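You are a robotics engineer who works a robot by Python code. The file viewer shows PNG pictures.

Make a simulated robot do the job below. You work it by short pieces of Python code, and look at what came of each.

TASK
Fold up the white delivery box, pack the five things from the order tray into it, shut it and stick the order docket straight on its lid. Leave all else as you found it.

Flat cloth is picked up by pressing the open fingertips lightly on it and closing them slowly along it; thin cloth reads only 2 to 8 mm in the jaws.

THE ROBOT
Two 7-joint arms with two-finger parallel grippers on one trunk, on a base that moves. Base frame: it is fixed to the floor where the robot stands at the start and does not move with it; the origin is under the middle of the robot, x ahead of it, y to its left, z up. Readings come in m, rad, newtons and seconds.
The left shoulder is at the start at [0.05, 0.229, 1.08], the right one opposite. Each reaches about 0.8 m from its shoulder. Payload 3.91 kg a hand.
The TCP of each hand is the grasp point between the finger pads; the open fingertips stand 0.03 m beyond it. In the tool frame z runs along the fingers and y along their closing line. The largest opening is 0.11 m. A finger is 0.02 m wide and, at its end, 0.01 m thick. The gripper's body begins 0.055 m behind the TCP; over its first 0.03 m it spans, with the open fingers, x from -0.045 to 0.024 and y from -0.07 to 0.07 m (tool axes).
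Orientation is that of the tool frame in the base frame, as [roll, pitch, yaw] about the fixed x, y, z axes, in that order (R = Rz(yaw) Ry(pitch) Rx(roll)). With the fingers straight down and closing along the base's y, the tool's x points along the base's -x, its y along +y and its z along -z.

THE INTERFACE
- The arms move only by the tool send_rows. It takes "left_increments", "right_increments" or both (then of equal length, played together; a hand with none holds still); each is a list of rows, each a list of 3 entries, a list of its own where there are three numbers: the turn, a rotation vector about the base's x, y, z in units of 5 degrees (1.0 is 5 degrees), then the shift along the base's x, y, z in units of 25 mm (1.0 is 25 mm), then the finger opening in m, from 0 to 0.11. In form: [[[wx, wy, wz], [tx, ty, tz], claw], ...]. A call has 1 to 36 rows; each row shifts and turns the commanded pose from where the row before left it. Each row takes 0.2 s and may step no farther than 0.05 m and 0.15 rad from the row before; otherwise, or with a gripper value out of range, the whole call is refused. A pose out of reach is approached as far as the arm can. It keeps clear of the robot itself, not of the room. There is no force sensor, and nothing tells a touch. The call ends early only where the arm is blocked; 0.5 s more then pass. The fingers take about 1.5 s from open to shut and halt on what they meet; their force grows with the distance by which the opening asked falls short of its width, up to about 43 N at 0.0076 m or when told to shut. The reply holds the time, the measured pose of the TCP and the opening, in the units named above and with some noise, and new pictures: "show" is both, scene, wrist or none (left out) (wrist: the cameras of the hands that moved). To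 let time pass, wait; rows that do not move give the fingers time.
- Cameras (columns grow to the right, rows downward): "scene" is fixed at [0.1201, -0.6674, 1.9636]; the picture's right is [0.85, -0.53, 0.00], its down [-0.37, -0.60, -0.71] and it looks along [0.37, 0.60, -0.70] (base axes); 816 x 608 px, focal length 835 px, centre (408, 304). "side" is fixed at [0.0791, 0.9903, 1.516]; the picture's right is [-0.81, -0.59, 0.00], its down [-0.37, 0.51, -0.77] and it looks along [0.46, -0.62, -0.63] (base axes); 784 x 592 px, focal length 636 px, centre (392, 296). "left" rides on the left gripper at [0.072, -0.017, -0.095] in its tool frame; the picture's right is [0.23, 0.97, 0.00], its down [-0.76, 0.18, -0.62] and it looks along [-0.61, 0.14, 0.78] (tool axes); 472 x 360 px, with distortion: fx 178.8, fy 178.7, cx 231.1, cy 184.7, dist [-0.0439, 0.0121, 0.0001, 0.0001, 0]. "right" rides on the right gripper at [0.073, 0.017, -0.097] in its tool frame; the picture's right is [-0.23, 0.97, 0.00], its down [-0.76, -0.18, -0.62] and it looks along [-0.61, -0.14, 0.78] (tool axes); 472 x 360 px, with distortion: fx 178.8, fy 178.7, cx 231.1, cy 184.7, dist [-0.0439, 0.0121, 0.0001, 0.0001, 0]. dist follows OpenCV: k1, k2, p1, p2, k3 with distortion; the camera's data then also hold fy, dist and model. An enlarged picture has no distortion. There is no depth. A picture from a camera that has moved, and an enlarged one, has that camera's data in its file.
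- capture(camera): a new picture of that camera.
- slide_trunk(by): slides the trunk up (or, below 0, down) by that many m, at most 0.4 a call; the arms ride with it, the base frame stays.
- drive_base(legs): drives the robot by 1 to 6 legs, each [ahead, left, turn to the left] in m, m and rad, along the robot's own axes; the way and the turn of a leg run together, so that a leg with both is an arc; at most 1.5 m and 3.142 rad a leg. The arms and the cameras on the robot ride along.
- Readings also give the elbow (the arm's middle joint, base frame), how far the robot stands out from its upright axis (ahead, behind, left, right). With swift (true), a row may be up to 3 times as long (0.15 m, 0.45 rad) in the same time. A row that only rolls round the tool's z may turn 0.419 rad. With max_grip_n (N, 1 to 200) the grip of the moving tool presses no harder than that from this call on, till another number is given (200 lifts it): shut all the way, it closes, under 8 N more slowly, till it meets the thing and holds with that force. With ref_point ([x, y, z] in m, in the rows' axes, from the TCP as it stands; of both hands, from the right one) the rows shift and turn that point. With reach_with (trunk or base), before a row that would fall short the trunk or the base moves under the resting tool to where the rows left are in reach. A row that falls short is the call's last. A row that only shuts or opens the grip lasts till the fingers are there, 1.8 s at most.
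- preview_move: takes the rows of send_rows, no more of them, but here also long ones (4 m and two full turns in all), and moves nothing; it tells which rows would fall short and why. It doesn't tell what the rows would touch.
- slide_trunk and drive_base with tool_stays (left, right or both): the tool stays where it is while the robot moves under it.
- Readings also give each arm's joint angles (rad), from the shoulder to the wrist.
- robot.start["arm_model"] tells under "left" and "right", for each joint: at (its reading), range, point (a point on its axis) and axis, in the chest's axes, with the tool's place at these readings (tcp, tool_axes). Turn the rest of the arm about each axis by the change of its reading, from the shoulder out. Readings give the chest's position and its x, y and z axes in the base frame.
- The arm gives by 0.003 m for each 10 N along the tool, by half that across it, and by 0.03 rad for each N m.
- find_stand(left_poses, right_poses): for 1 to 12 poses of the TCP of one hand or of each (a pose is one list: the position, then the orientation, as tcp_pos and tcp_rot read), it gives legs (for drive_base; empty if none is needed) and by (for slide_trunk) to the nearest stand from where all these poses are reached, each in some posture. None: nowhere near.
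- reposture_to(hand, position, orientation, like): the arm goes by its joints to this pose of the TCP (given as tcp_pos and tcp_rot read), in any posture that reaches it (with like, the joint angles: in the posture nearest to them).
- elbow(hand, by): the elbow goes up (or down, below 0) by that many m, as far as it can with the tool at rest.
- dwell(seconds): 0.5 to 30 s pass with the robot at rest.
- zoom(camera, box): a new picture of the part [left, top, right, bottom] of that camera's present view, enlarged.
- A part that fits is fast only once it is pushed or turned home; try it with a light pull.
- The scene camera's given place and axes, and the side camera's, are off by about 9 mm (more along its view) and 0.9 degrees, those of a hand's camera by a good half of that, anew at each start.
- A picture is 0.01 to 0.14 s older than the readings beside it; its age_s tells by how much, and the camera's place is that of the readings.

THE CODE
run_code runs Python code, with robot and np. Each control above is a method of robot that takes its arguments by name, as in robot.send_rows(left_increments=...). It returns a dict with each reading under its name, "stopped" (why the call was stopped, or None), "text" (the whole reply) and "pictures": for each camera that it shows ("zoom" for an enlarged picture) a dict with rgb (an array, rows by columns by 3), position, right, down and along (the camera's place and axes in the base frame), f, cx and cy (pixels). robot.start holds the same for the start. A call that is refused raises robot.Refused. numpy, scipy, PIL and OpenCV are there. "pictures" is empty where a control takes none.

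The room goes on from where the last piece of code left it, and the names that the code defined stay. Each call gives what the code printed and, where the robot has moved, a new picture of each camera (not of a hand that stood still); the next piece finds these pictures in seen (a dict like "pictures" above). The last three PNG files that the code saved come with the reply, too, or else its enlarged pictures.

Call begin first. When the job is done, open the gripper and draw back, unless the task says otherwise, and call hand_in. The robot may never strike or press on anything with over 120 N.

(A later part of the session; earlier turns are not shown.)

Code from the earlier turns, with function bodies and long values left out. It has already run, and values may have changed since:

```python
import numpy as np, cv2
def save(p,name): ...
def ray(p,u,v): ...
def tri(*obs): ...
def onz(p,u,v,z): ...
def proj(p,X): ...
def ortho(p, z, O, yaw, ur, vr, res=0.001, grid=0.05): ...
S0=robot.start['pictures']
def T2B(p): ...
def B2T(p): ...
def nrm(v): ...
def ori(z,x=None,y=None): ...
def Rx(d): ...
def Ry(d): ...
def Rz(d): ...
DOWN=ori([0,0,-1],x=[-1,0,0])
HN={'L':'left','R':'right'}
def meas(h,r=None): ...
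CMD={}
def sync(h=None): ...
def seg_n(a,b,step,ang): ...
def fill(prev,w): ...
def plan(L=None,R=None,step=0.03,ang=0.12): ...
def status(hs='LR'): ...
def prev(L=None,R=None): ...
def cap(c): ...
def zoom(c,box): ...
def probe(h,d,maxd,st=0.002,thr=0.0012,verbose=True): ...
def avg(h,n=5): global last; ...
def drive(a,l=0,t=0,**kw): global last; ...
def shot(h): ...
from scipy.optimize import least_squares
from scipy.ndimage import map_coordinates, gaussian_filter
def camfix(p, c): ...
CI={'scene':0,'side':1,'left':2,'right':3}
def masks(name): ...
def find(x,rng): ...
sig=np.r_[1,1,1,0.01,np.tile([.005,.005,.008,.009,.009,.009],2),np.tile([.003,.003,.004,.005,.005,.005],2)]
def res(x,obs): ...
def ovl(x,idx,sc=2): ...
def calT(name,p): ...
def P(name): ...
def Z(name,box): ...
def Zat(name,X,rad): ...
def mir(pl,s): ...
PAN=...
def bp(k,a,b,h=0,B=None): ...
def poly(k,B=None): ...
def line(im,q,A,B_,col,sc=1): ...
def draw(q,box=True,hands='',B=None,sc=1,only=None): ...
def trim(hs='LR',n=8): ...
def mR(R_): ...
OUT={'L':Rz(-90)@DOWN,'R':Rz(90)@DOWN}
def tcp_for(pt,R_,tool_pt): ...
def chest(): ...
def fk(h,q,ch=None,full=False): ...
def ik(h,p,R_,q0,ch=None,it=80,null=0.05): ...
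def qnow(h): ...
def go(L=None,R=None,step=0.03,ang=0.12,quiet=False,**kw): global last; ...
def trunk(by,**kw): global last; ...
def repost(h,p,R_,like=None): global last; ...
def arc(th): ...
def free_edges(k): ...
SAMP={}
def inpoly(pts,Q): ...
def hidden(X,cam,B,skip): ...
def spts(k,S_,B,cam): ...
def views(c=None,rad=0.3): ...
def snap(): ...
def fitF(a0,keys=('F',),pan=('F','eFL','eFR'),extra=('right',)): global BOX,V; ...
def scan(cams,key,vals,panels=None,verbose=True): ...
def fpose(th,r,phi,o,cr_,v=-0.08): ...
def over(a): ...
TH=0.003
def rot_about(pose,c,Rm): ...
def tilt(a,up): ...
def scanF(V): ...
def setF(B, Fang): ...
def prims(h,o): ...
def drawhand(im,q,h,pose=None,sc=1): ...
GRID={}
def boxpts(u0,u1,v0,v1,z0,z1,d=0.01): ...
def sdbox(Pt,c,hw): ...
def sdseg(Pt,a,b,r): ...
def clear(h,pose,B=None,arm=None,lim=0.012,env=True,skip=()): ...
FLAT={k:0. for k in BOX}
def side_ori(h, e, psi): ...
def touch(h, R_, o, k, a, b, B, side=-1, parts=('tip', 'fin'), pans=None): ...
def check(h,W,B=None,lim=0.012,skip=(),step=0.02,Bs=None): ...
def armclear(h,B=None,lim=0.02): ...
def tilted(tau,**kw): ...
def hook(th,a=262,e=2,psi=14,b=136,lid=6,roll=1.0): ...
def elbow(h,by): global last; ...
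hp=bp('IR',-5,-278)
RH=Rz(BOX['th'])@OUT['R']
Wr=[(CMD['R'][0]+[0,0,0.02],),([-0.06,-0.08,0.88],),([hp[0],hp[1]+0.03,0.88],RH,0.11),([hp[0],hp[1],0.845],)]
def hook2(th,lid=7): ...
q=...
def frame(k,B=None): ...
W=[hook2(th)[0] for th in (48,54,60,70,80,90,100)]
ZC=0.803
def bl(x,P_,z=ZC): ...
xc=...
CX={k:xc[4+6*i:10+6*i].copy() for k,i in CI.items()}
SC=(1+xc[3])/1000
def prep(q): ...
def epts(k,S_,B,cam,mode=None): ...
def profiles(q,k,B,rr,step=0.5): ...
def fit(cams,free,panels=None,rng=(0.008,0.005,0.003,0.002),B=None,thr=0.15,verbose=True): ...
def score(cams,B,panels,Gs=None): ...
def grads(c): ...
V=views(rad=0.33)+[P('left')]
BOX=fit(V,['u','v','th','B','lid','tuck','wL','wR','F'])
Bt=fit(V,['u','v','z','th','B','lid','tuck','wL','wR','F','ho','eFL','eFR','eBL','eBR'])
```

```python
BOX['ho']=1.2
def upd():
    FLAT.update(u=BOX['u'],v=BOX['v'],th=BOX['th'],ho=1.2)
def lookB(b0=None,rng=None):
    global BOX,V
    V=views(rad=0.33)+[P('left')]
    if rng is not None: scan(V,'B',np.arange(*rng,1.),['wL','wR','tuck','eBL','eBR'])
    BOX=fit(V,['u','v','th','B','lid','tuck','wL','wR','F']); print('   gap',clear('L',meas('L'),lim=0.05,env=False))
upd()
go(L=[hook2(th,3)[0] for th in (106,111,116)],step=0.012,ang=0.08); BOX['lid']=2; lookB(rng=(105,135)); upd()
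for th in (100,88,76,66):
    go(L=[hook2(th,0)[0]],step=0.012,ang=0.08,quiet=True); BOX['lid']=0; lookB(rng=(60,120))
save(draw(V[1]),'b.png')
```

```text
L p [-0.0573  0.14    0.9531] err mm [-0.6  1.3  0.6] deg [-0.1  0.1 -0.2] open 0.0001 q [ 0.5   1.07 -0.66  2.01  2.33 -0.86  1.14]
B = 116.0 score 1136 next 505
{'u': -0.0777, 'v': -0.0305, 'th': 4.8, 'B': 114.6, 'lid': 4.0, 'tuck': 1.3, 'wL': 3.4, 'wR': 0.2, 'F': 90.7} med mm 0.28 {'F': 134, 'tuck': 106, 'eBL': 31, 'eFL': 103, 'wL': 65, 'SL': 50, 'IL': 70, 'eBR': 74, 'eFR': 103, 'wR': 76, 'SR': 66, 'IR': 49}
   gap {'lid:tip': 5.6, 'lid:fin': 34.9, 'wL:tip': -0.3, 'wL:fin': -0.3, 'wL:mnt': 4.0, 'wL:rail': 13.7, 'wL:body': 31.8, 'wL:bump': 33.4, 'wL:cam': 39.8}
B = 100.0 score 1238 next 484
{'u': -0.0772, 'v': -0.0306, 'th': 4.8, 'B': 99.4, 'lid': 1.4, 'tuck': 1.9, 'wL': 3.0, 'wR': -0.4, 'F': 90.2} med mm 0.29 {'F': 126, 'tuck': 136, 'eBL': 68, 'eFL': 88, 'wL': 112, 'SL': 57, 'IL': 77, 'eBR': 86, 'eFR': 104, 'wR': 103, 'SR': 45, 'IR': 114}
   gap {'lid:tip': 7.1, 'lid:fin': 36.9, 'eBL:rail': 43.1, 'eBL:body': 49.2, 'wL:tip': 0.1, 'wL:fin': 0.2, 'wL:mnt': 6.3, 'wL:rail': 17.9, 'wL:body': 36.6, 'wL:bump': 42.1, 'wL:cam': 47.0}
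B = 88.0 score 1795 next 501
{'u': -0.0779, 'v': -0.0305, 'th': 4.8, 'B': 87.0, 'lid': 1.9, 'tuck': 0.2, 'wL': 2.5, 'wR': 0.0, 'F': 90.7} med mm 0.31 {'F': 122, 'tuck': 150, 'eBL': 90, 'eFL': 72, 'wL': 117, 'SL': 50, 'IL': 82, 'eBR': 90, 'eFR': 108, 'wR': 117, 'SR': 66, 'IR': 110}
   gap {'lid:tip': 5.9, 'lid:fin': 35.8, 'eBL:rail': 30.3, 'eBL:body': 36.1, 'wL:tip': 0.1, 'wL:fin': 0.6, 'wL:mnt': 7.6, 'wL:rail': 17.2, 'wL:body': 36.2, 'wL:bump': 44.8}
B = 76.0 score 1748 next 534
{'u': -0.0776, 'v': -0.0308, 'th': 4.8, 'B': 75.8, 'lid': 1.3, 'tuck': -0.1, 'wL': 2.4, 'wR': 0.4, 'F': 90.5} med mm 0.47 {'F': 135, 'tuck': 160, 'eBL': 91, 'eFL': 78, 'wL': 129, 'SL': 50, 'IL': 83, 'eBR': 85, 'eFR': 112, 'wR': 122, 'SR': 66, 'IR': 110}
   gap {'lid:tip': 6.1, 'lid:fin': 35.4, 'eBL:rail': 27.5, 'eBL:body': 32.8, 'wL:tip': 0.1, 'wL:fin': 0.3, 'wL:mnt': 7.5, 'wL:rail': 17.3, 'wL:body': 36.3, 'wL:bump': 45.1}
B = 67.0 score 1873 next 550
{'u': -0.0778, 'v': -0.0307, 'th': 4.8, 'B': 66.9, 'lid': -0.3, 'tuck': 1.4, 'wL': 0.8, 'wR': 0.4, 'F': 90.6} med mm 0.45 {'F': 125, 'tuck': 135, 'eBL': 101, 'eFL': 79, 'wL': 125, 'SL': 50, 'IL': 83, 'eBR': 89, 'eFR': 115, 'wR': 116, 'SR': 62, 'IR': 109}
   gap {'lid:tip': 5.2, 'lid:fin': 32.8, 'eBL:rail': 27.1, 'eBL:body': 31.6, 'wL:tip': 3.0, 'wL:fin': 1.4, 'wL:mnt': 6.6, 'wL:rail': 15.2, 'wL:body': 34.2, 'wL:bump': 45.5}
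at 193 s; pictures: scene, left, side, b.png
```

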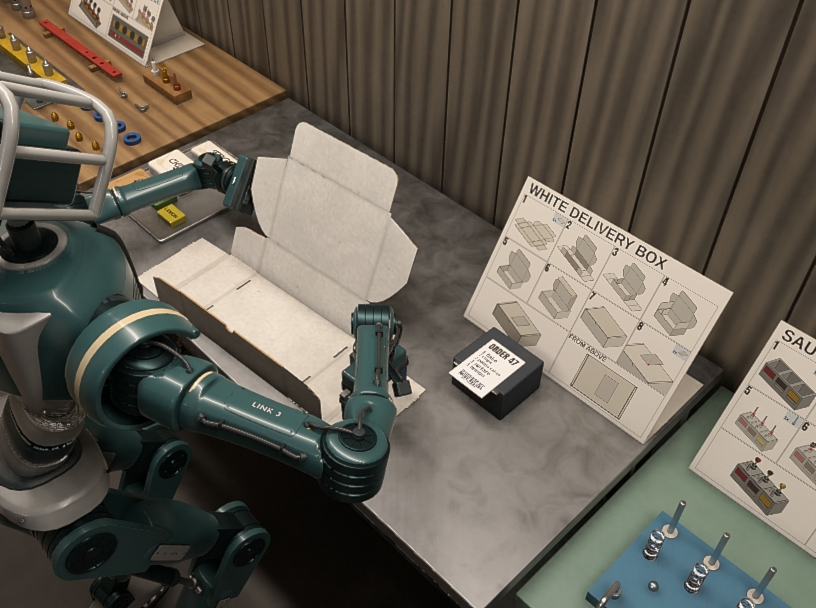

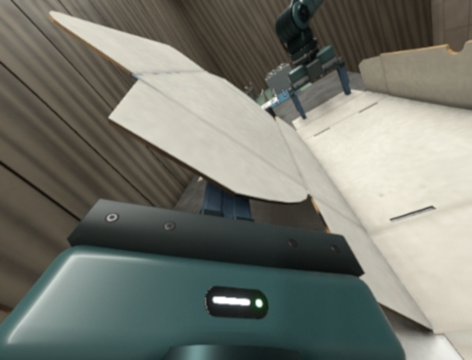

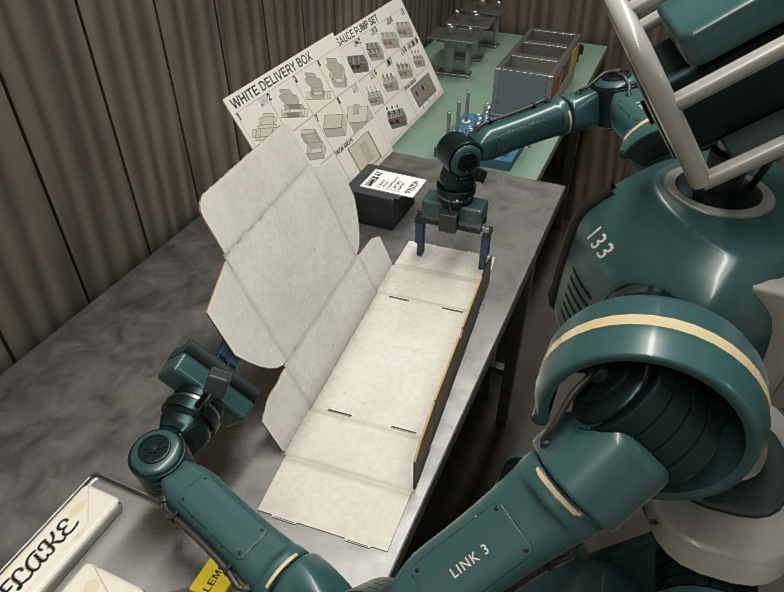

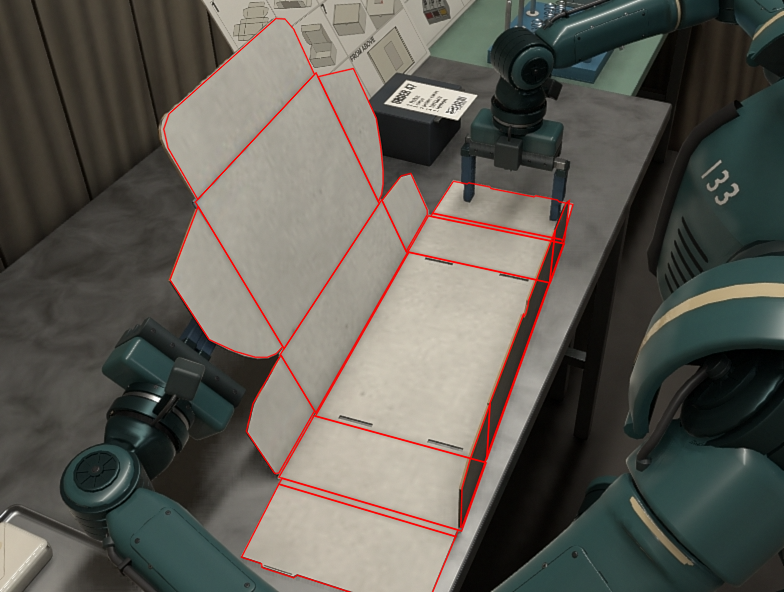

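```python
upd()
def overB(a):
    global BOX
    go(L=[hook2(th,3.5)[0] for th in np.r_[np.arange(75,a-4,10),a-3]],step=0.015,ang=0.08,quiet=True)
    go(L=[hook2(a,3.5)[0]],step=0.003,ang=0.08); BOX['lid']=3.5; lookB(rng=(105,145)); upd()
    go(L=[hook2(th,0)[0] for th in np.r_[np.arange(a-5,68,-8),68]],step=0.008,ang=0.08,quiet=True); robot.dwell(seconds=2); BOX['lid']=1; lookB(rng=(60,120))
overB(124.5)
save(draw(V[1]),'b.png')
```

```text
L p [-0.0814  0.1354  0.9427] err mm [-0.3 -0.8 -0.3] deg [-0.2 -0.2 -0.4] open 0.0001 q [ 0.42  1.17 -0.66  2.14  2.28 -0.7   1.18]
B = 124.0 score 1303 next 547
{'u': -0.0777, 'v': -0.0303, 'th': 4.8, 'B': 123.3, 'lid': 4.6, 'tuck': -0.0, 'wL': 2.8, 'wR': 0.1, 'F': 90.6} med mm 0.28 {'F': 123, 'tuck': 130, 'eBL': 38, 'eFL': 110, 'wL': 76, 'SL': 51, 'IL': 63, 'eBR': 83, 'eFR': 73, 'wR': 83, 'SR': 50, 'IR': 40}
   gap {'lid:tip': 2.4, 'lid:fin': 31.3, 'wL:tip': -0.5, 'wL:fin': -0.9, 'wL:mnt': 3.3, 'wL:rail': 8.4, 'wL:body': 26.1, 'wL:bump': 26.7, 'wL:cam': 38.7}
B = 84.0 score 1675 next 597
{'u': -0.0778, 'v': -0.0304, 'th': 4.8, 'B': 85.1, 'lid': -0.2, 'tuck': 0.7, 'wL': 1.8, 'wR': -0.0, 'F': 90.6} med mm 0.40 {'F': 127, 'tuck': 139, 'eBL': 128, 'eFL': 76, 'wL': 95, 'SL': 64, 'IL': 82, 'eBR': 93, 'eFR': 112, 'wR': 107, 'SR': 67, 'IR': 85}
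   gap {'lid:tip': 47.2, 'eBL:rail': 37.8, 'eBL:body': 41.4, 'wL:tip': 47.1, 'wL:fin': 44.1, 'wL:mnt': 44.3, 'wL:rail': 34.1, 'wL:body': 48.0}
at 204 s; pictures: scene, left, side, b.png
```

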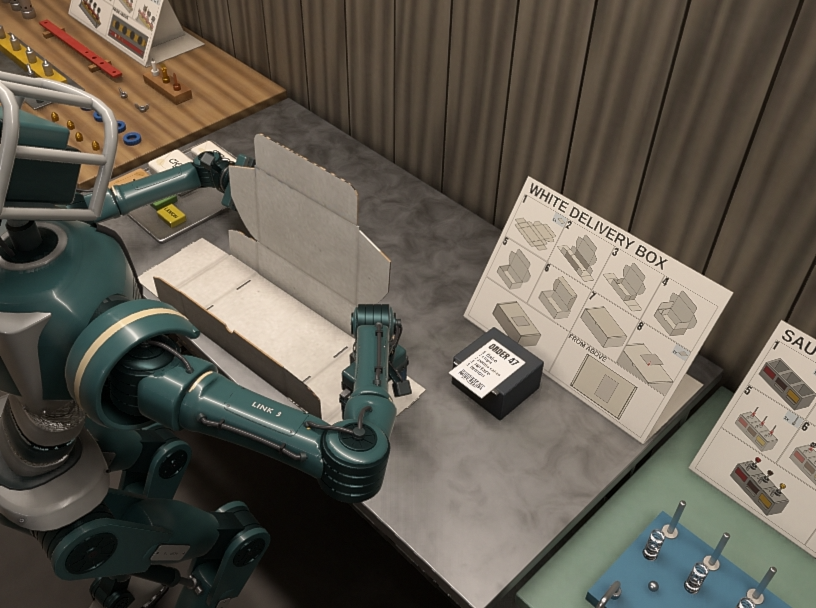

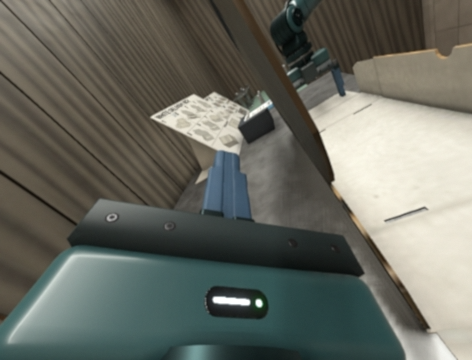

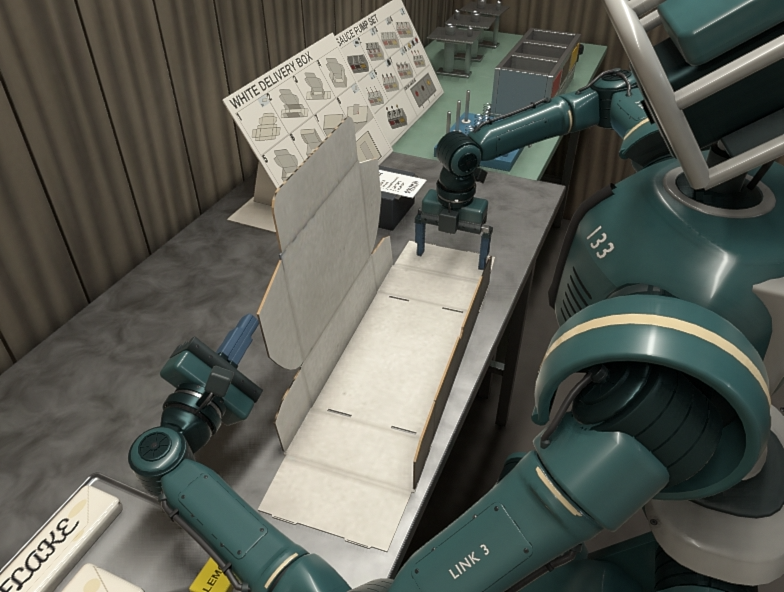

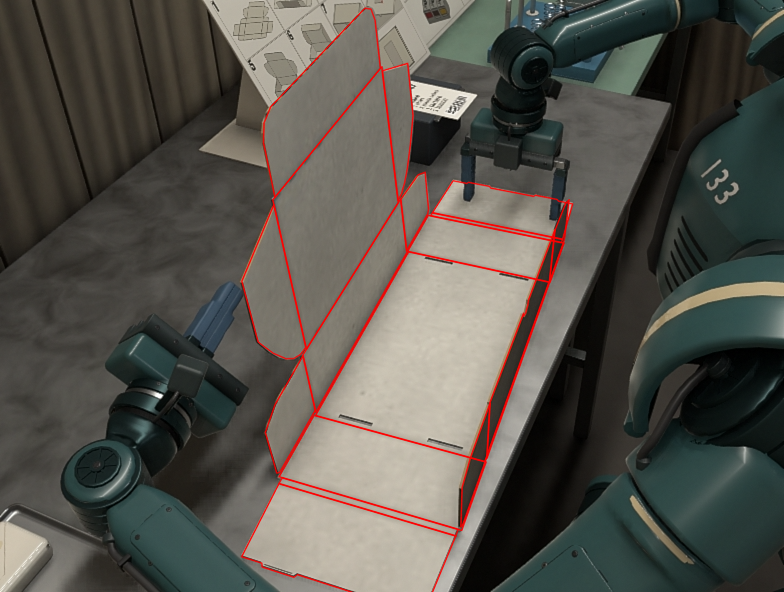

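```python
overB(125.8)
save(draw(V[0]),'b.png')
```

```text
L p [-0.0852  0.1366  0.9404] err mm [-0.5  0.4 -0.6] deg [-0.2  0.  -0.3] open 0.0001 q [ 0.41  1.18 -0.66  2.16  2.27 -0.68  1.2 ]
B = 125.0 score 1385 next 503
{'u': -0.0775, 'v': -0.03, 'th': 4.8, 'B': 124.6, 'lid': 4.1, 'tuck': -0.3, 'wL': 2.6, 'wR': 0.1, 'F': 90.7} med mm 0.26 {'F': 126, 'tuck': 129, 'eBL': 32, 'eFL': 109, 'wL': 86, 'SL': 50, 'IL': 61, 'eBR': 82, 'eFR': 75, 'wR': 84, 'SR': 50, 'IR': 40}
   gap {'lid:tip': 3.4, 'lid:fin': 32.2, 'wL:tip': -1.2, 'wL:fin': -2.0, 'wL:mnt': 1.5, 'wL:rail': 8.9, 'wL:body': 26.6, 'wL:bump': 26.9, 'wL:cam': 38.8}
B = 93.0 score 1595 next 622
{'u': -0.0781, 'v': -0.03, 'th': 4.8, 'B': 93.1, 'lid': 0.5, 'tuck': 0.1, 'wL': 1.1, 'wR': -0.1, 'F': 90.8} med mm 0.46 {'F': 126, 'tuck': 134, 'eBL': 121, 'eFL': 71, 'wL': 94, 'SL': 66, 'IL': 85, 'eBR': 78, 'eFR': 77, 'wR': 90, 'SR': 55, 'IR': 58}
   gap {'eBL:rail': 44.1, 'eBL:body': 46.9, 'wL:rail': 45.1}
at 215 s; pictures: scene, side, b.png
```

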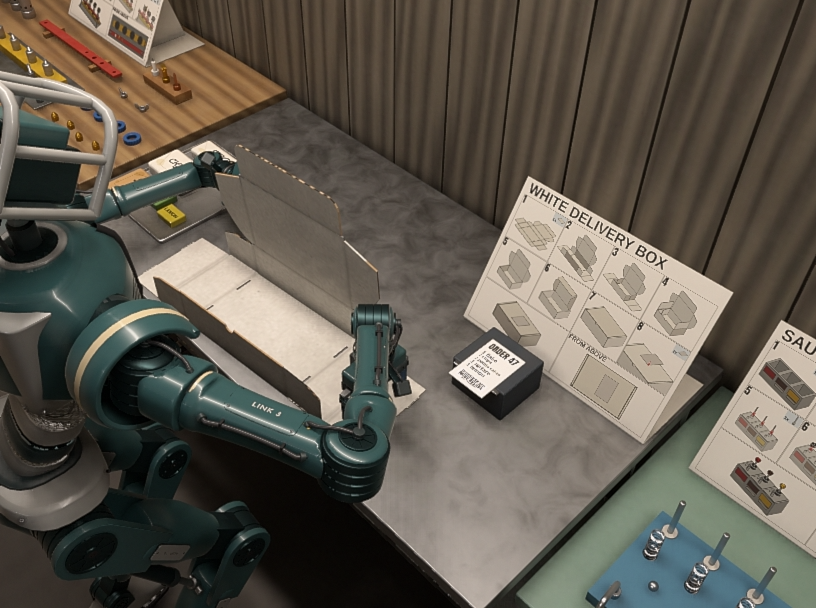

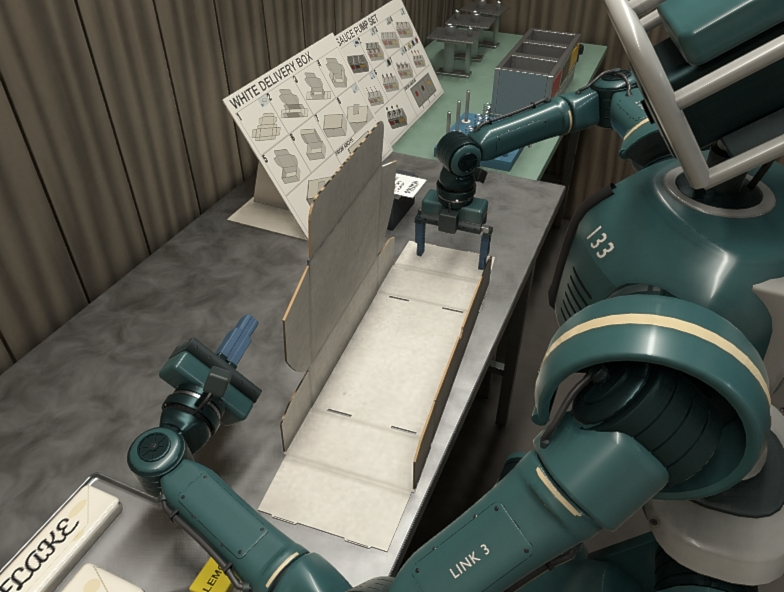

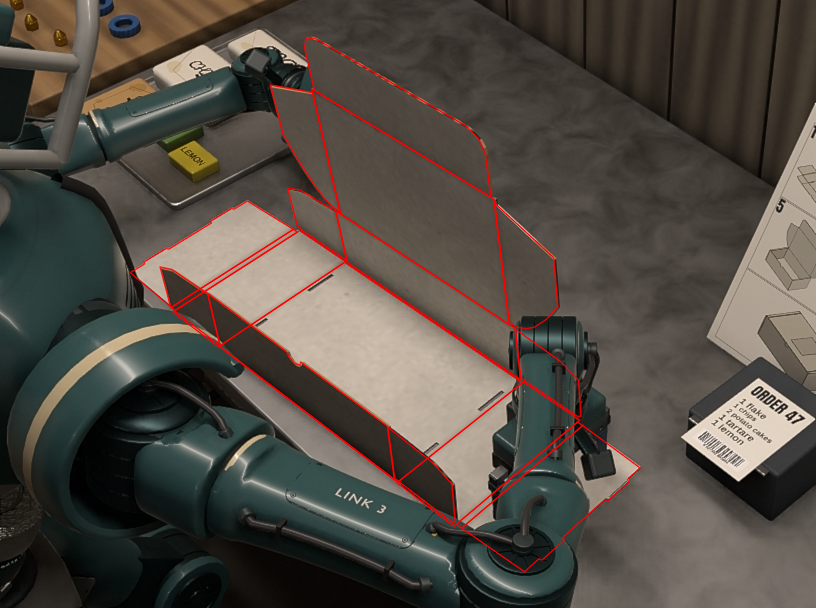

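```python
upd()
def front(th,lid=0):
    B=dict(FLAT); B['B']=th; B['lid']=lid; B['wL']=0
    R_=Rz(B['th'])@side_ori('L',20,np.interp(th,[50,90],[35,25]))
    return touch('L',R_,0.0,'wL',235,140,B,side=1,pans=['wL','lid']),B
F0,B=front(102); 
W=[(CMD['L'][0]+[-0.01,0.11,0.02],),([F0[0][0]-0.01,0.26,F0[0][2]+0.02],F0[1]),F0]
check('L',W); go(L=W)
for a in (82,):
    go(L=[front(t)[0] for t in np.r_[np.arange(96,a,-5),a]],step=0.006); lookB(rng=(60,100))
    go(L=[front(t)[0] for t in np.r_[np.arange(a+4,102,5),102]],step=0.006,quiet=True); robot.dwell(seconds=1); lookB(rng=(70,100))
```

```text
L ik err 0.0596 margin 0.00 q [-1.15  1.87  0.88  2.32  2.77  0.01  1.72] elbow [-0.304  0.527  1.136] {}
L p [-0.0535  0.1383  0.9496] err mm [ 1.   0.8 -0.6] deg [ 0.1 -0.3 -0.1] open 0.0001 q [ 0.39  1.18 -0.61  2.31  1.5  -0.47  2.8 ]
L p [-0.0038  0.1417  0.9553] err mm [-0.7  0.4 -0.4] deg [-0.1 -0.4 -0.1] open 0.0001 q [ 0.51  1.06 -0.63  2.16  1.5  -0.57  2.78]
B = 82.0 score 1296 next 444
{'u': -0.0778, 'v': -0.0305, 'th': 4.8, 'B': 83.5, 'lid': -2.0, 'tuck': 1.3, 'wL': 1.3, 'wR': 0.6, 'F': 90.6} med mm 0.27 {'F': 104, 'tuck': 128, 'eBL': 39, 'eFL': 76, 'wL': 72, 'SL': 35, 'IL': 84, 'eFR': 94, 'wR': 103, 'SR': 66, 'IR': 109, 'eBR': 87}
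   gap {'lid:tip': 8.1, 'lid:fin': 36.7, 'wL:tip': -0.7, 'wL:fin': 8.4, 'wL:mnt': 25.2, 'wL:rail': 19.3, 'wL:body': 36.8, 'wL:bump': 43.8, 'wL:cam': 43.8}
B = 83.0 score 1647 next 477
{'u': -0.0779, 'v': -0.0303, 'th': 4.8, 'B': 82.5, 'lid': -1.2, 'tuck': 0.8, 'wL': 1.1, 'wR': 0.7, 'F': 90.6} med mm 0.31 {'F': 136, 'tuck': 127, 'eBL': 74, 'eFL': 77, 'wL': 104, 'SL': 49, 'IL': 88, 'eBR': 91, 'eFR': 93, 'wR': 98, 'SR': 66, 'IR': 110}
   gap {}
at 225 s; pictures: scene, left, side, 326_zoom.png, 330_zoom.png, 331_zoom.png
```

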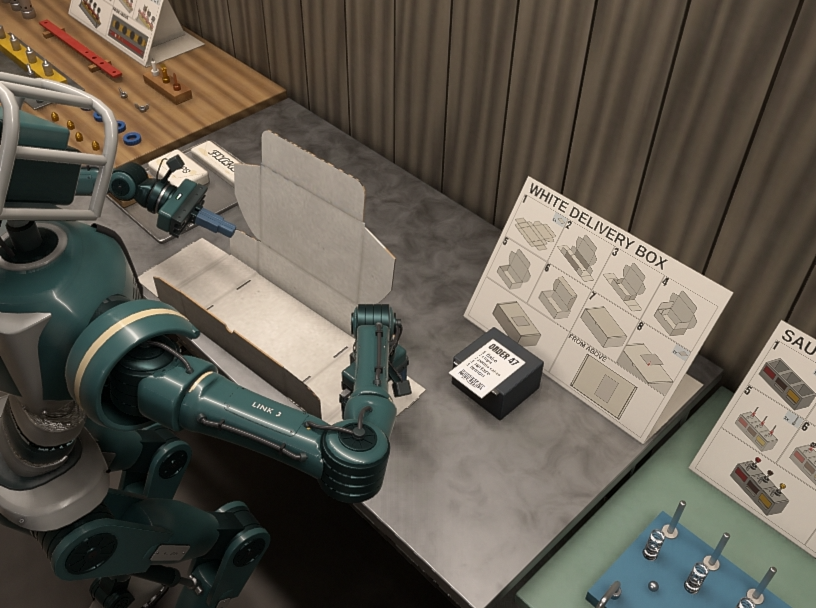

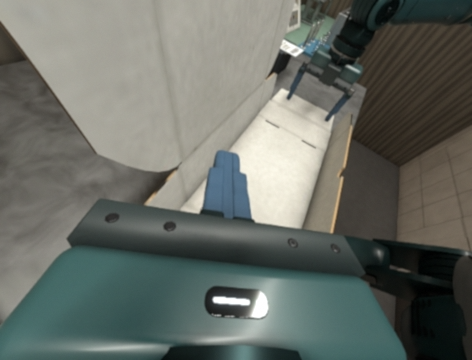

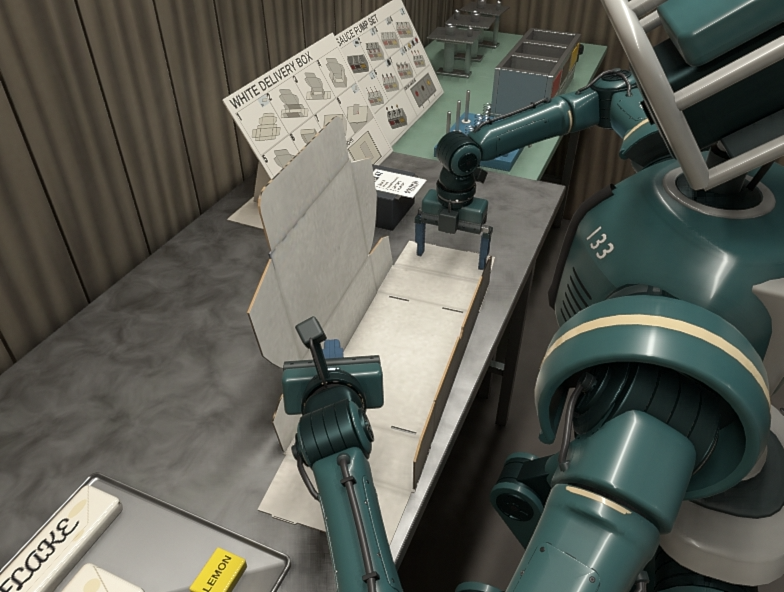

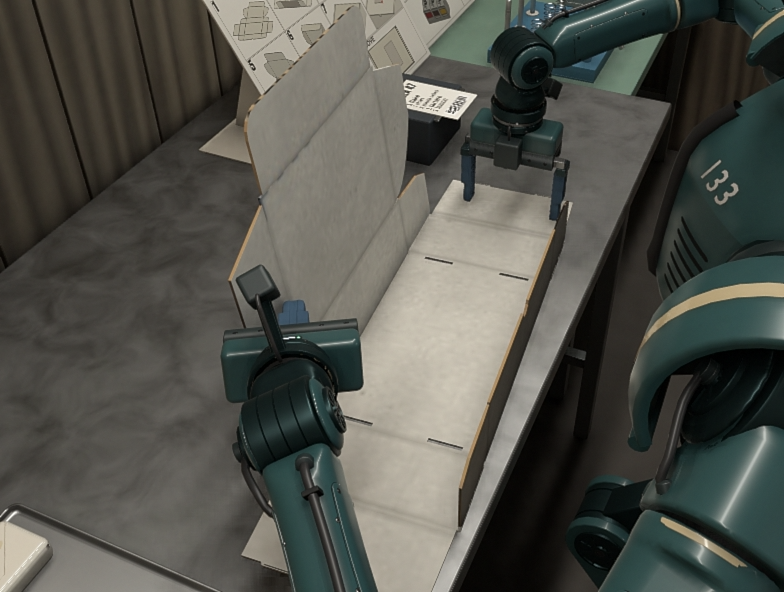

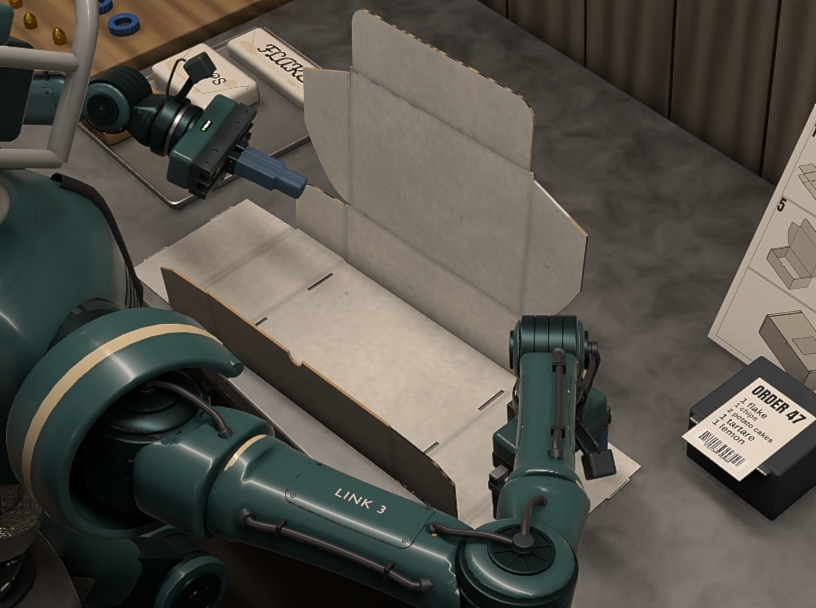

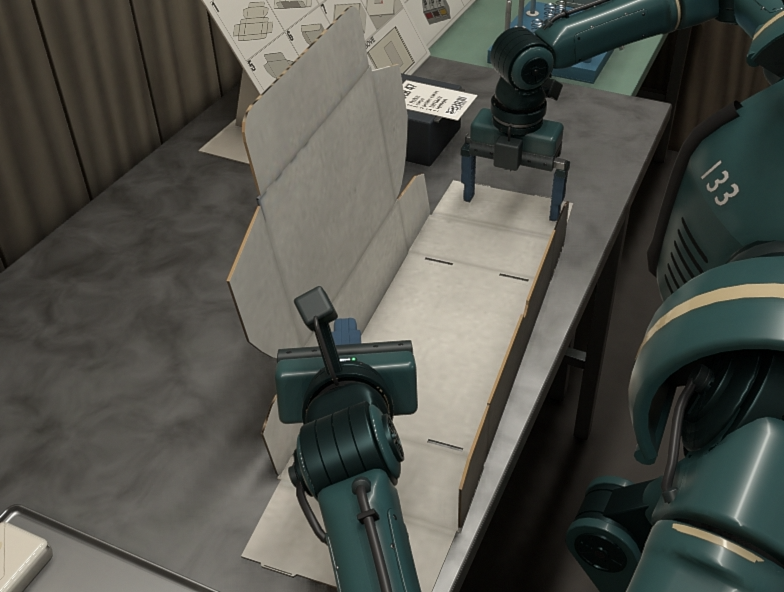

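```python
go(L=[(CMD['L'][0]+[0,0.12,0.04],),([-0.06,0.30,1.0],side_ori('L',55,10))])
go(R=[(CMD['R'][0]+[0,0,0.0035],)],step=0.002)
c0=np.array([BOX['u'],BOX['v'],0.83]); P0=(CMD['R'][0].copy(),CMD['R'][1].copy()); tgt=np.array([-0.05,-0.022,0.83])
W=[]
for f in np.linspace(0.1,1,10):
    p_,R_=rot_about(P0,c0,Rz(-BOX['th']*f)); W.append((p_+(tgt-c0)*f,R_))
go(R=W,step=0.004)
BOX.update(u=-0.05,v=-0.022,th=0); V=views(rad=0.33); BOX=fit(V,['u','v','th','B','lid','F'],rng=(0.015,0.01,0.006,0.003,0.002))
save(draw(V[0]),'a.png')
```

```text
L p [-0.0604  0.3007  0.9995] err mm [-0.4  0.7 -0.5] deg [-0.1 -0.2  0.1] open 0.0001 q [ 0.7   1.29 -0.4   1.96  1.95 -1.53  2.35]
R p [-0.063  -0.3093  0.8329] err mm [ 0.4 -1.7  3.4] deg [ 0.2 -0.   0.4] open 0.1098 q [ 1.35  1.23 -1.59  2.02  1.41 -1.4  -0.8 ]
R p [-0.0565 -0.3015  0.8335] err mm [ 2. -2.  4.] deg [-0.2 -0.1  0. ] open 0.1098 q [ 1.35  1.2  -1.58  2.    1.4  -1.41 -0.69]
{'u': -0.0434, 'v': -0.0236, 'th': 0.8, 'B': 97.5, 'lid': -14.3, 'F': 75.0} med mm 0.83 {'F': 14, 'tuck': 54, 'eBL': 2, 'eFL': 16, 'wL': 8, 'SL': 13, 'IL': 20, 'eBR': 24, 'eFR': 38, 'wR': 35, 'SR': 19, 'IR': 38}
at 231 s; pictures: scene, right, left, side, a.png
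```

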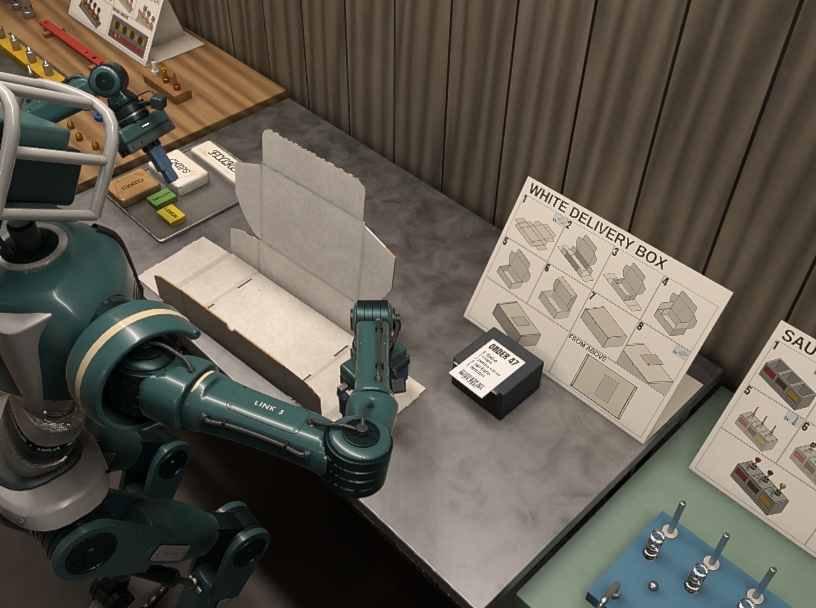

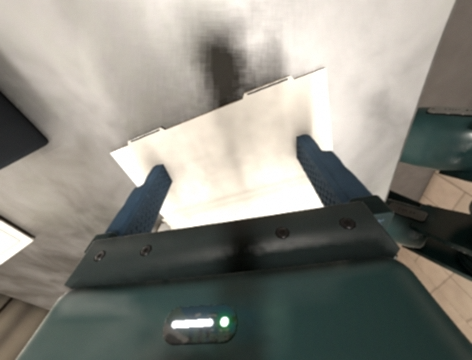

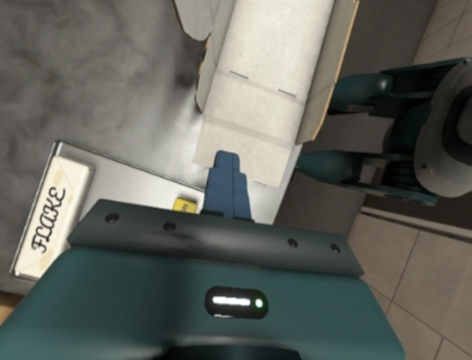

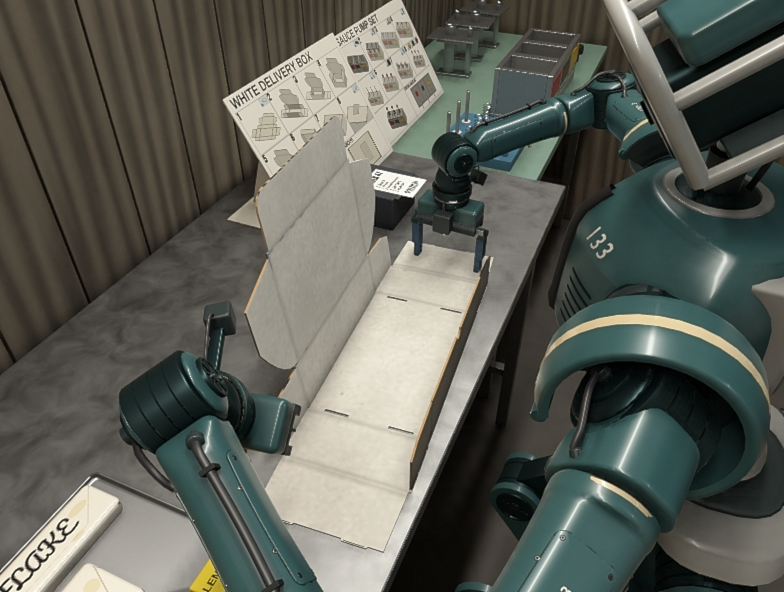

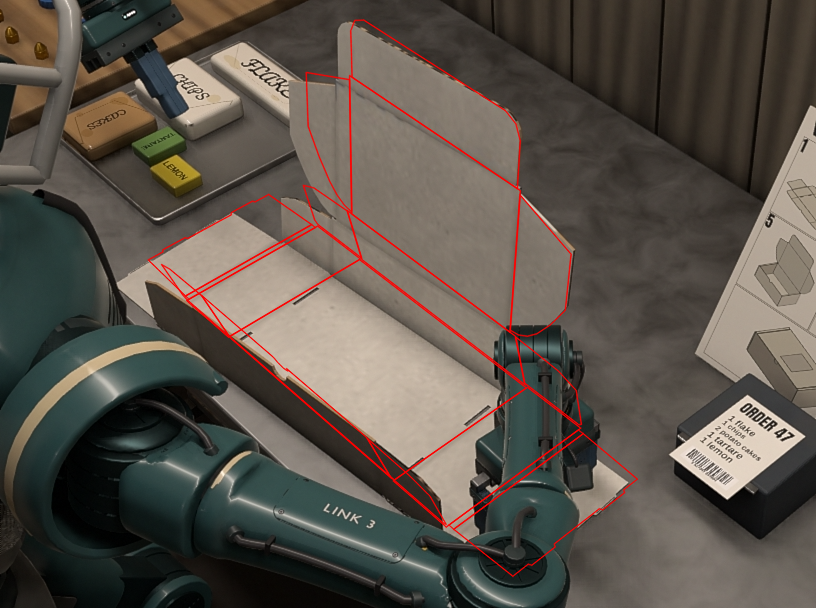

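```python
BOX.update(u=-0.077,v=-0.03,th=4.6,B=82,lid=0,F=90.6); BOX=fit(V,['u','v','th','B','lid','F'],rng=(0.008,0.005,0.003,0.002))
def pinchF(h,b=0,z=0.856,o=0.04):
    c=bp('F',-145,b); R_=Rz(BOX['th'])@OUT[h]
    return (np.array([c[0],c[1],z]),R_,o)
G=pinchF('R',-15)
W=[(CMD['R'][0]+[0,0,0.02],),(CMD['R'][0]+[-0.01,0,0.105],None,0.05),(G[0]+[0,0,0.08],G[1],0.04),G]
check('R',W); go(R=W[:3]); trim('R',6); go(R=[G],step=0.015); go(R=[(None,None,0.0)])
def carry(h,u,v,th,up=0.003):
    global BOX
    c0=np.array([BOX['u'],BOX['v'],0.83]); P0=(CMD[h][0].copy(),CMD[h][1].copy()); tgt=np.array([u,v,0.83]); W=[(P0[0]+[0,0,up],)]
    for f in np.linspace(0.125,1,8):
        p_,R_=rot_about(P0,c0,Rz((th-BOX['th'])*f)); W.append((p_+(tgt-c0)*f+[0,0,up],R_))
    W.append((W[-1][0]-[0,0,up],)); go(**{h:W},step=0.006); BOX.update(u=u,v=v,th=th)
carry('R',-0.05,-0.022,0)
V=views(rad=0.33); BOX=fit(V,['u','v','th','B','lid','F'],rng=(0.01,0.006,0.003,0.002))
save(draw(V[0]),'a.png')
```

```text
{'u': -0.0749, 'v': -0.0285, 'th': 4.6, 'B': 82.5, 'lid': -1.0, 'F': 90.7} med mm 0.27 {'F': 100, 'tuck': 129, 'eBL': 69, 'eFL': 85, 'wL': 91, 'SL': 50, 'IL': 77, 'eBR': 47, 'eFR': 77, 'wR': 73, 'IR': 55, 'SR': 32}
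R ik err 0.0000 margin 0.21 q [ 1.45  0.47 -1.67  2.25  1.38 -1.52  0.14] elbow [-0.119 -0.347  1.066] {}
R p [-0.1636 -0.0527  0.9393] err mm [ 1.5 -1.9  3.3] deg [-0.1  0.3 -0.1] open 0.0396 q [ 1.57  0.48 -1.48  2.26  1.63 -1.64  0.14]
trim R [ 0.9 -1.   1.7] [-0.1   0.26 -0.07] sd [0.5 0.8 0.6]
R p [-0.1651 -0.0514  0.8577] err mm [-0.  -0.6  1.7] deg [ 0.1  0.1 -0.1] open 0.0396 q [ 1.45  0.48 -1.66  2.26  1.39 -1.52  0.14]
R p [-0.1651 -0.0516  0.8574] err mm [ 0.  -0.8  1.4] deg [ 0.1 -0.  -0.1] open 0.0027 q [ 1.44  0.48 -1.66  2.26  1.39 -1.52  0.14]
R p [-0.1412 -0.0368  0.8575] err mm [0.5 0.2 1.5] deg [ 0.2 -0.   0.2] open 0.0025 q [ 1.44  0.44 -1.64  2.15  1.4  -1.53  0.15]
{'u': -0.0501, 'v': -0.0209, 'th': 0.1, 'B': 83.4, 'lid': -1.0, 'F': 90.5} med mm 0.27 {'F': 41, 'tuck': 123, 'eBL': 38, 'eFL': 88, 'wL': 82, 'SL': 23, 'IL': 63, 'eBR': 65, 'eFR': 54, 'wR': 75, 'SR': 23, 'IR': 56}
at 242 s; pictures: scene, right, side, a.png
```

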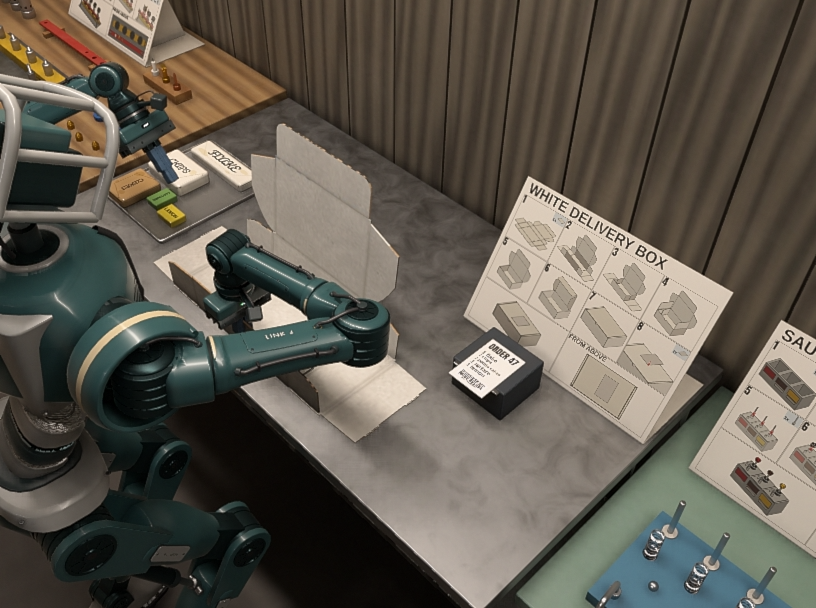

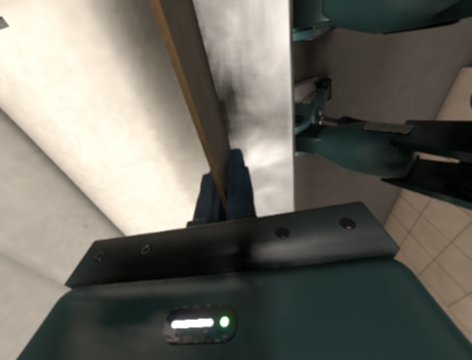

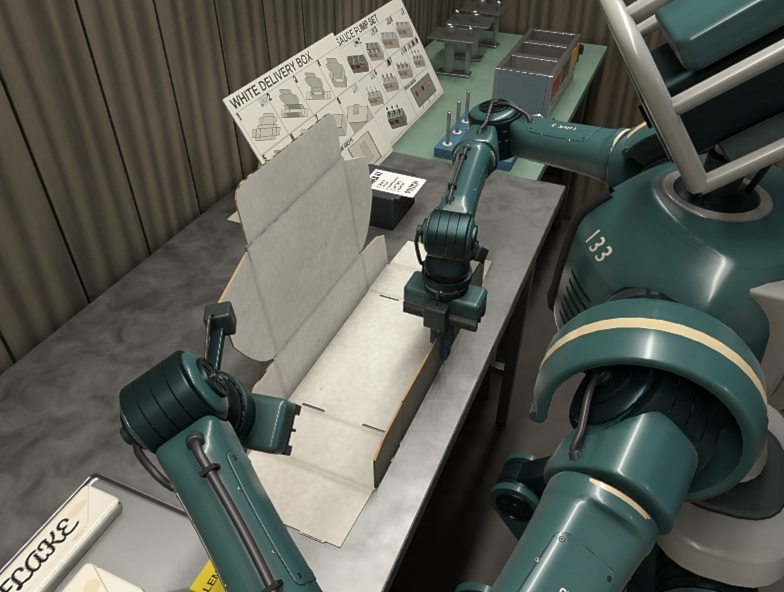

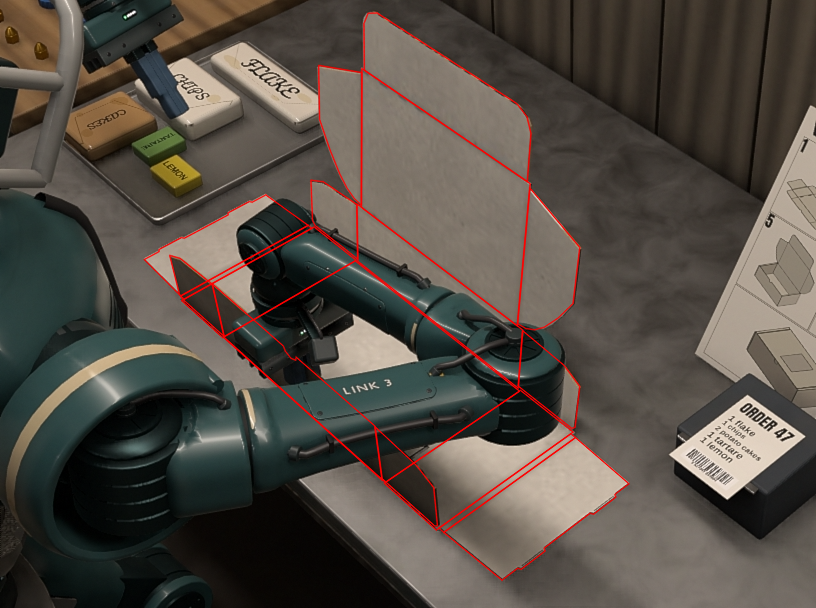

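```python
SG={'L':1,'R':-1}
def lean(h,d): return Rx(-d*SG[h])@DOWN      # fingers lean inward by d degrees, camera toward the robot
def earpose(h,w,al,tl=35,r=64,hz=28,B0=None):
    k='e'+w+h; B=dict(B0 or BOX); B[k]=al
    R_=Rz(B['th'])@lean(h,tl)
    return touch(h,R_,0.0,k,(1 if w=='B' else -1)*(91.5+hz),SG[h]*(140.5+r),B),B
def report(h,PB,lim=0.012):
    q=qnow(h)
    for ps,B in PB:
        q,e,mg,pts=ik(h,ps[0],ps[1],q); print(np.round(ps[0],3),'e%.3f m%.2f'%(e,mg),np.round(pts[3],2),clear(h,ps,B,pts,lim))
report('L',[earpose('L','F',a) for a in (-12,0,30,60,90,110,128)])
Bb=dict(BOX); Bb['eFL']=88; Bb['B']=90
report('L',[earpose('L','B',a,tl=42,B0=Bb) for a in (-12,0,30,60,90,110,128)])
```

```text
[-0.173  0.194  0.855] e0.000 m0.11 [-0.37  0.53  1.02] {'eFL:tip': 1.6, 'eFL:fin': 0.0}
[-0.155  0.2    0.855] e0.000 m0.17 [-0.36  0.53  1.01] {'eFL:tip': 0.8, 'eFL:fin': 0.0}
[-0.122  0.198  0.855] e0.000 m0.29 [-0.34  0.51  0.98] {'eFL:tip': 0.0, 'eFL:fin': 4.5}
[-0.093  0.179  0.855] e0.000 m0.38 [-0.31  0.49  0.95] {'eFL:tip': 0.0, 'eFL:fin': 9.4}
[-0.078  0.146  0.855] e0.000 m0.42 [-0.28  0.46  0.93] {'eFL:tip': 0.1, 'eFL:fin': 11.6}
[-0.078  0.125  0.855] e0.000 m0.42 [-0.27  0.45  0.92] {'eFL:tip': 0.0, 'eFL:fin': 9.5}
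[-0.082  0.108  0.855] e0.000 m0.40 [-0.26  0.44  0.92] {'eFL:tip': 0.0, 'eFL:fin': 8.5}
[0.072 0.198 0.853] e0.000 m0.51 [-0.21  0.41  0.94] {'eBL:tip': 1.1, 'eBL:fin': 0.0}
[0.054 0.203 0.853] e0.000 m0.52 [-0.22  0.43  0.94] {'eBL:tip': 1.0, 'eBL:fin': 0.0}
[0.021 0.201 0.853] e0.000 m0.55 [-0.25  0.45  0.93] {'eBL:tip': 0.0, 'eBL:fin': 6.9}
[-0.008  0.182  0.853] e0.000 m0.60 [-0.26  0.45  0.93] {'eBL:tip': 0.1}
[-0.023  0.148  0.853] e0.000 m0.64 [-0.26  0.44  0.92] {'eBL:tip': 0.1}
[-0.023  0.128  0.853] e0.000 m0.64 [-0.25  0.43  0.92] {'eBL:tip': 0.1}
[-0.018  0.111  0.853] e0.000 m0.64 [-0.24  0.42  0.91] {'eBL:tip': 0.0, 'eBL:fin': 11.5}
at 242 s; pictures: none, as the robot has not moved
```

```python
trunk(0.07,tool_stays='both'); status()
E0,_=earpose('L','F',-14)
W=[([-0.10,0.28,1.0],lean('L',35)),(E0[0]+[0,0.02,0.10],E0[1])]
check('L',W+[E0]); go(L=W); trim('L',6); go(L=[E0],step=0.02)
def look(keys,sc=None,extra='',c=None,rad=0.3,pan=None):
    global BOX,V
    V=views(c,rad)+[P(HN[e]) for e in extra]
    for k,rg,pn in (sc or []): scan(V,k,np.arange(*rg,1.),pn)
    BOX=fit(V,keys,panels=pan)
go(L=[earpose('L','F',a)[0] for a in (0,15,30,45,60,75,90,100,110,118,122)],step=0.008)
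look(['u','v','th','eFL'],[('eFL',(100,140),['eFL'])],'L'); save(draw(V[0]),'a.png')
go(L=[earpose('L','F',a)[0] for a in (110,100,90,80,70,62)],step=0.01)
look(['u','v','th','eFL'],[('eFL',(50,120),['eFL'])],'L'); save(draw(V[0]),'b.png')
```

```text
chest [-0.4527  0.0042  1.1683]
L p [-0.0598  0.2994  0.9983] err mm [0. 0. 0.] deg [0. 0. 0.] open 0.0001 q [ 0.55  1.34 -0.47  1.98  1.9  -1.34  2.23]
R p [-0.1415 -0.037   0.8575] err mm [0. 0. 0.] deg [0. 0. 0.] open 0.0025 q [ 1.33  0.43 -1.76  2.09  1.23 -1.43  0.13]
L ik err 0.0000 margin 0.08 q [ 0.08  1.22 -0.59  2.3   1.42 -1.02  0.74] elbow [-0.378  0.521  1.053] {}
L p [-0.1752  0.2114  0.9571] err mm [ 1.  -1.6  1.7] deg [ 0.1 -0.1 -0.2] open 0.0001 q [ 0.18  1.46 -0.37  2.43  1.77 -1.07  0.77]
trim L [0.5 0.2 0.5] [ 0.13 -0.11 -0.26] sd [0.9 0.4 0.6]
L p [-0.1762  0.1935  0.8539] err mm [ 0.   0.5 -1.5] deg [ 0.1 -0.1 -0.3] open 0.0001 q [ 0.08  1.21 -0.58  2.3   1.42 -1.02  0.73]
L p [-0.0808  0.1147  0.8557] err mm [-0.6  1.1  1. ] deg [ 0.2 -0.1 -0.3] open 0.0001 q [ 0.46  0.76 -0.75  2.01  1.28 -1.31  0.84]
eFL = 119.0 score 175 next 108
{'u': -0.0514, 'v': -0.0224, 'th': -0.4, 'eFL': 119.2} med mm 0.72 {'F': 49, 'tuck': 96, 'eBL': 72, 'eFL': 53, 'wL': 92, 'IL': 69, 'eBR': 112, 'eFR': 65, 'wR': 75, 'SR': 41, 'IR': 93, 'SL': 48}
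L p [-0.0921  0.1777  0.8542] err mm [-1.2  1.2 -0.6] deg [ 0.1 -0.1  0.3] open 0.0001 q [ 0.36  0.95 -0.65  2.04  1.42 -1.25  0.69]
eFL = 77.0 score 136 next 120
{'u': -0.0522, 'v': -0.0216, 'th': 0.1, 'eFL': 76.3} med mm 0.54 {'F': 37, 'tuck': 47, 'eBL': 53, 'eFL': 38, 'wL': 92, 'IL': 79, 'eBR': 114, 'eFR': 66, 'wR': 79, 'SR': 41, 'IR': 96, 'SL': 33}
at 262 s; pictures: scene, left, side, a.png, b.png
```

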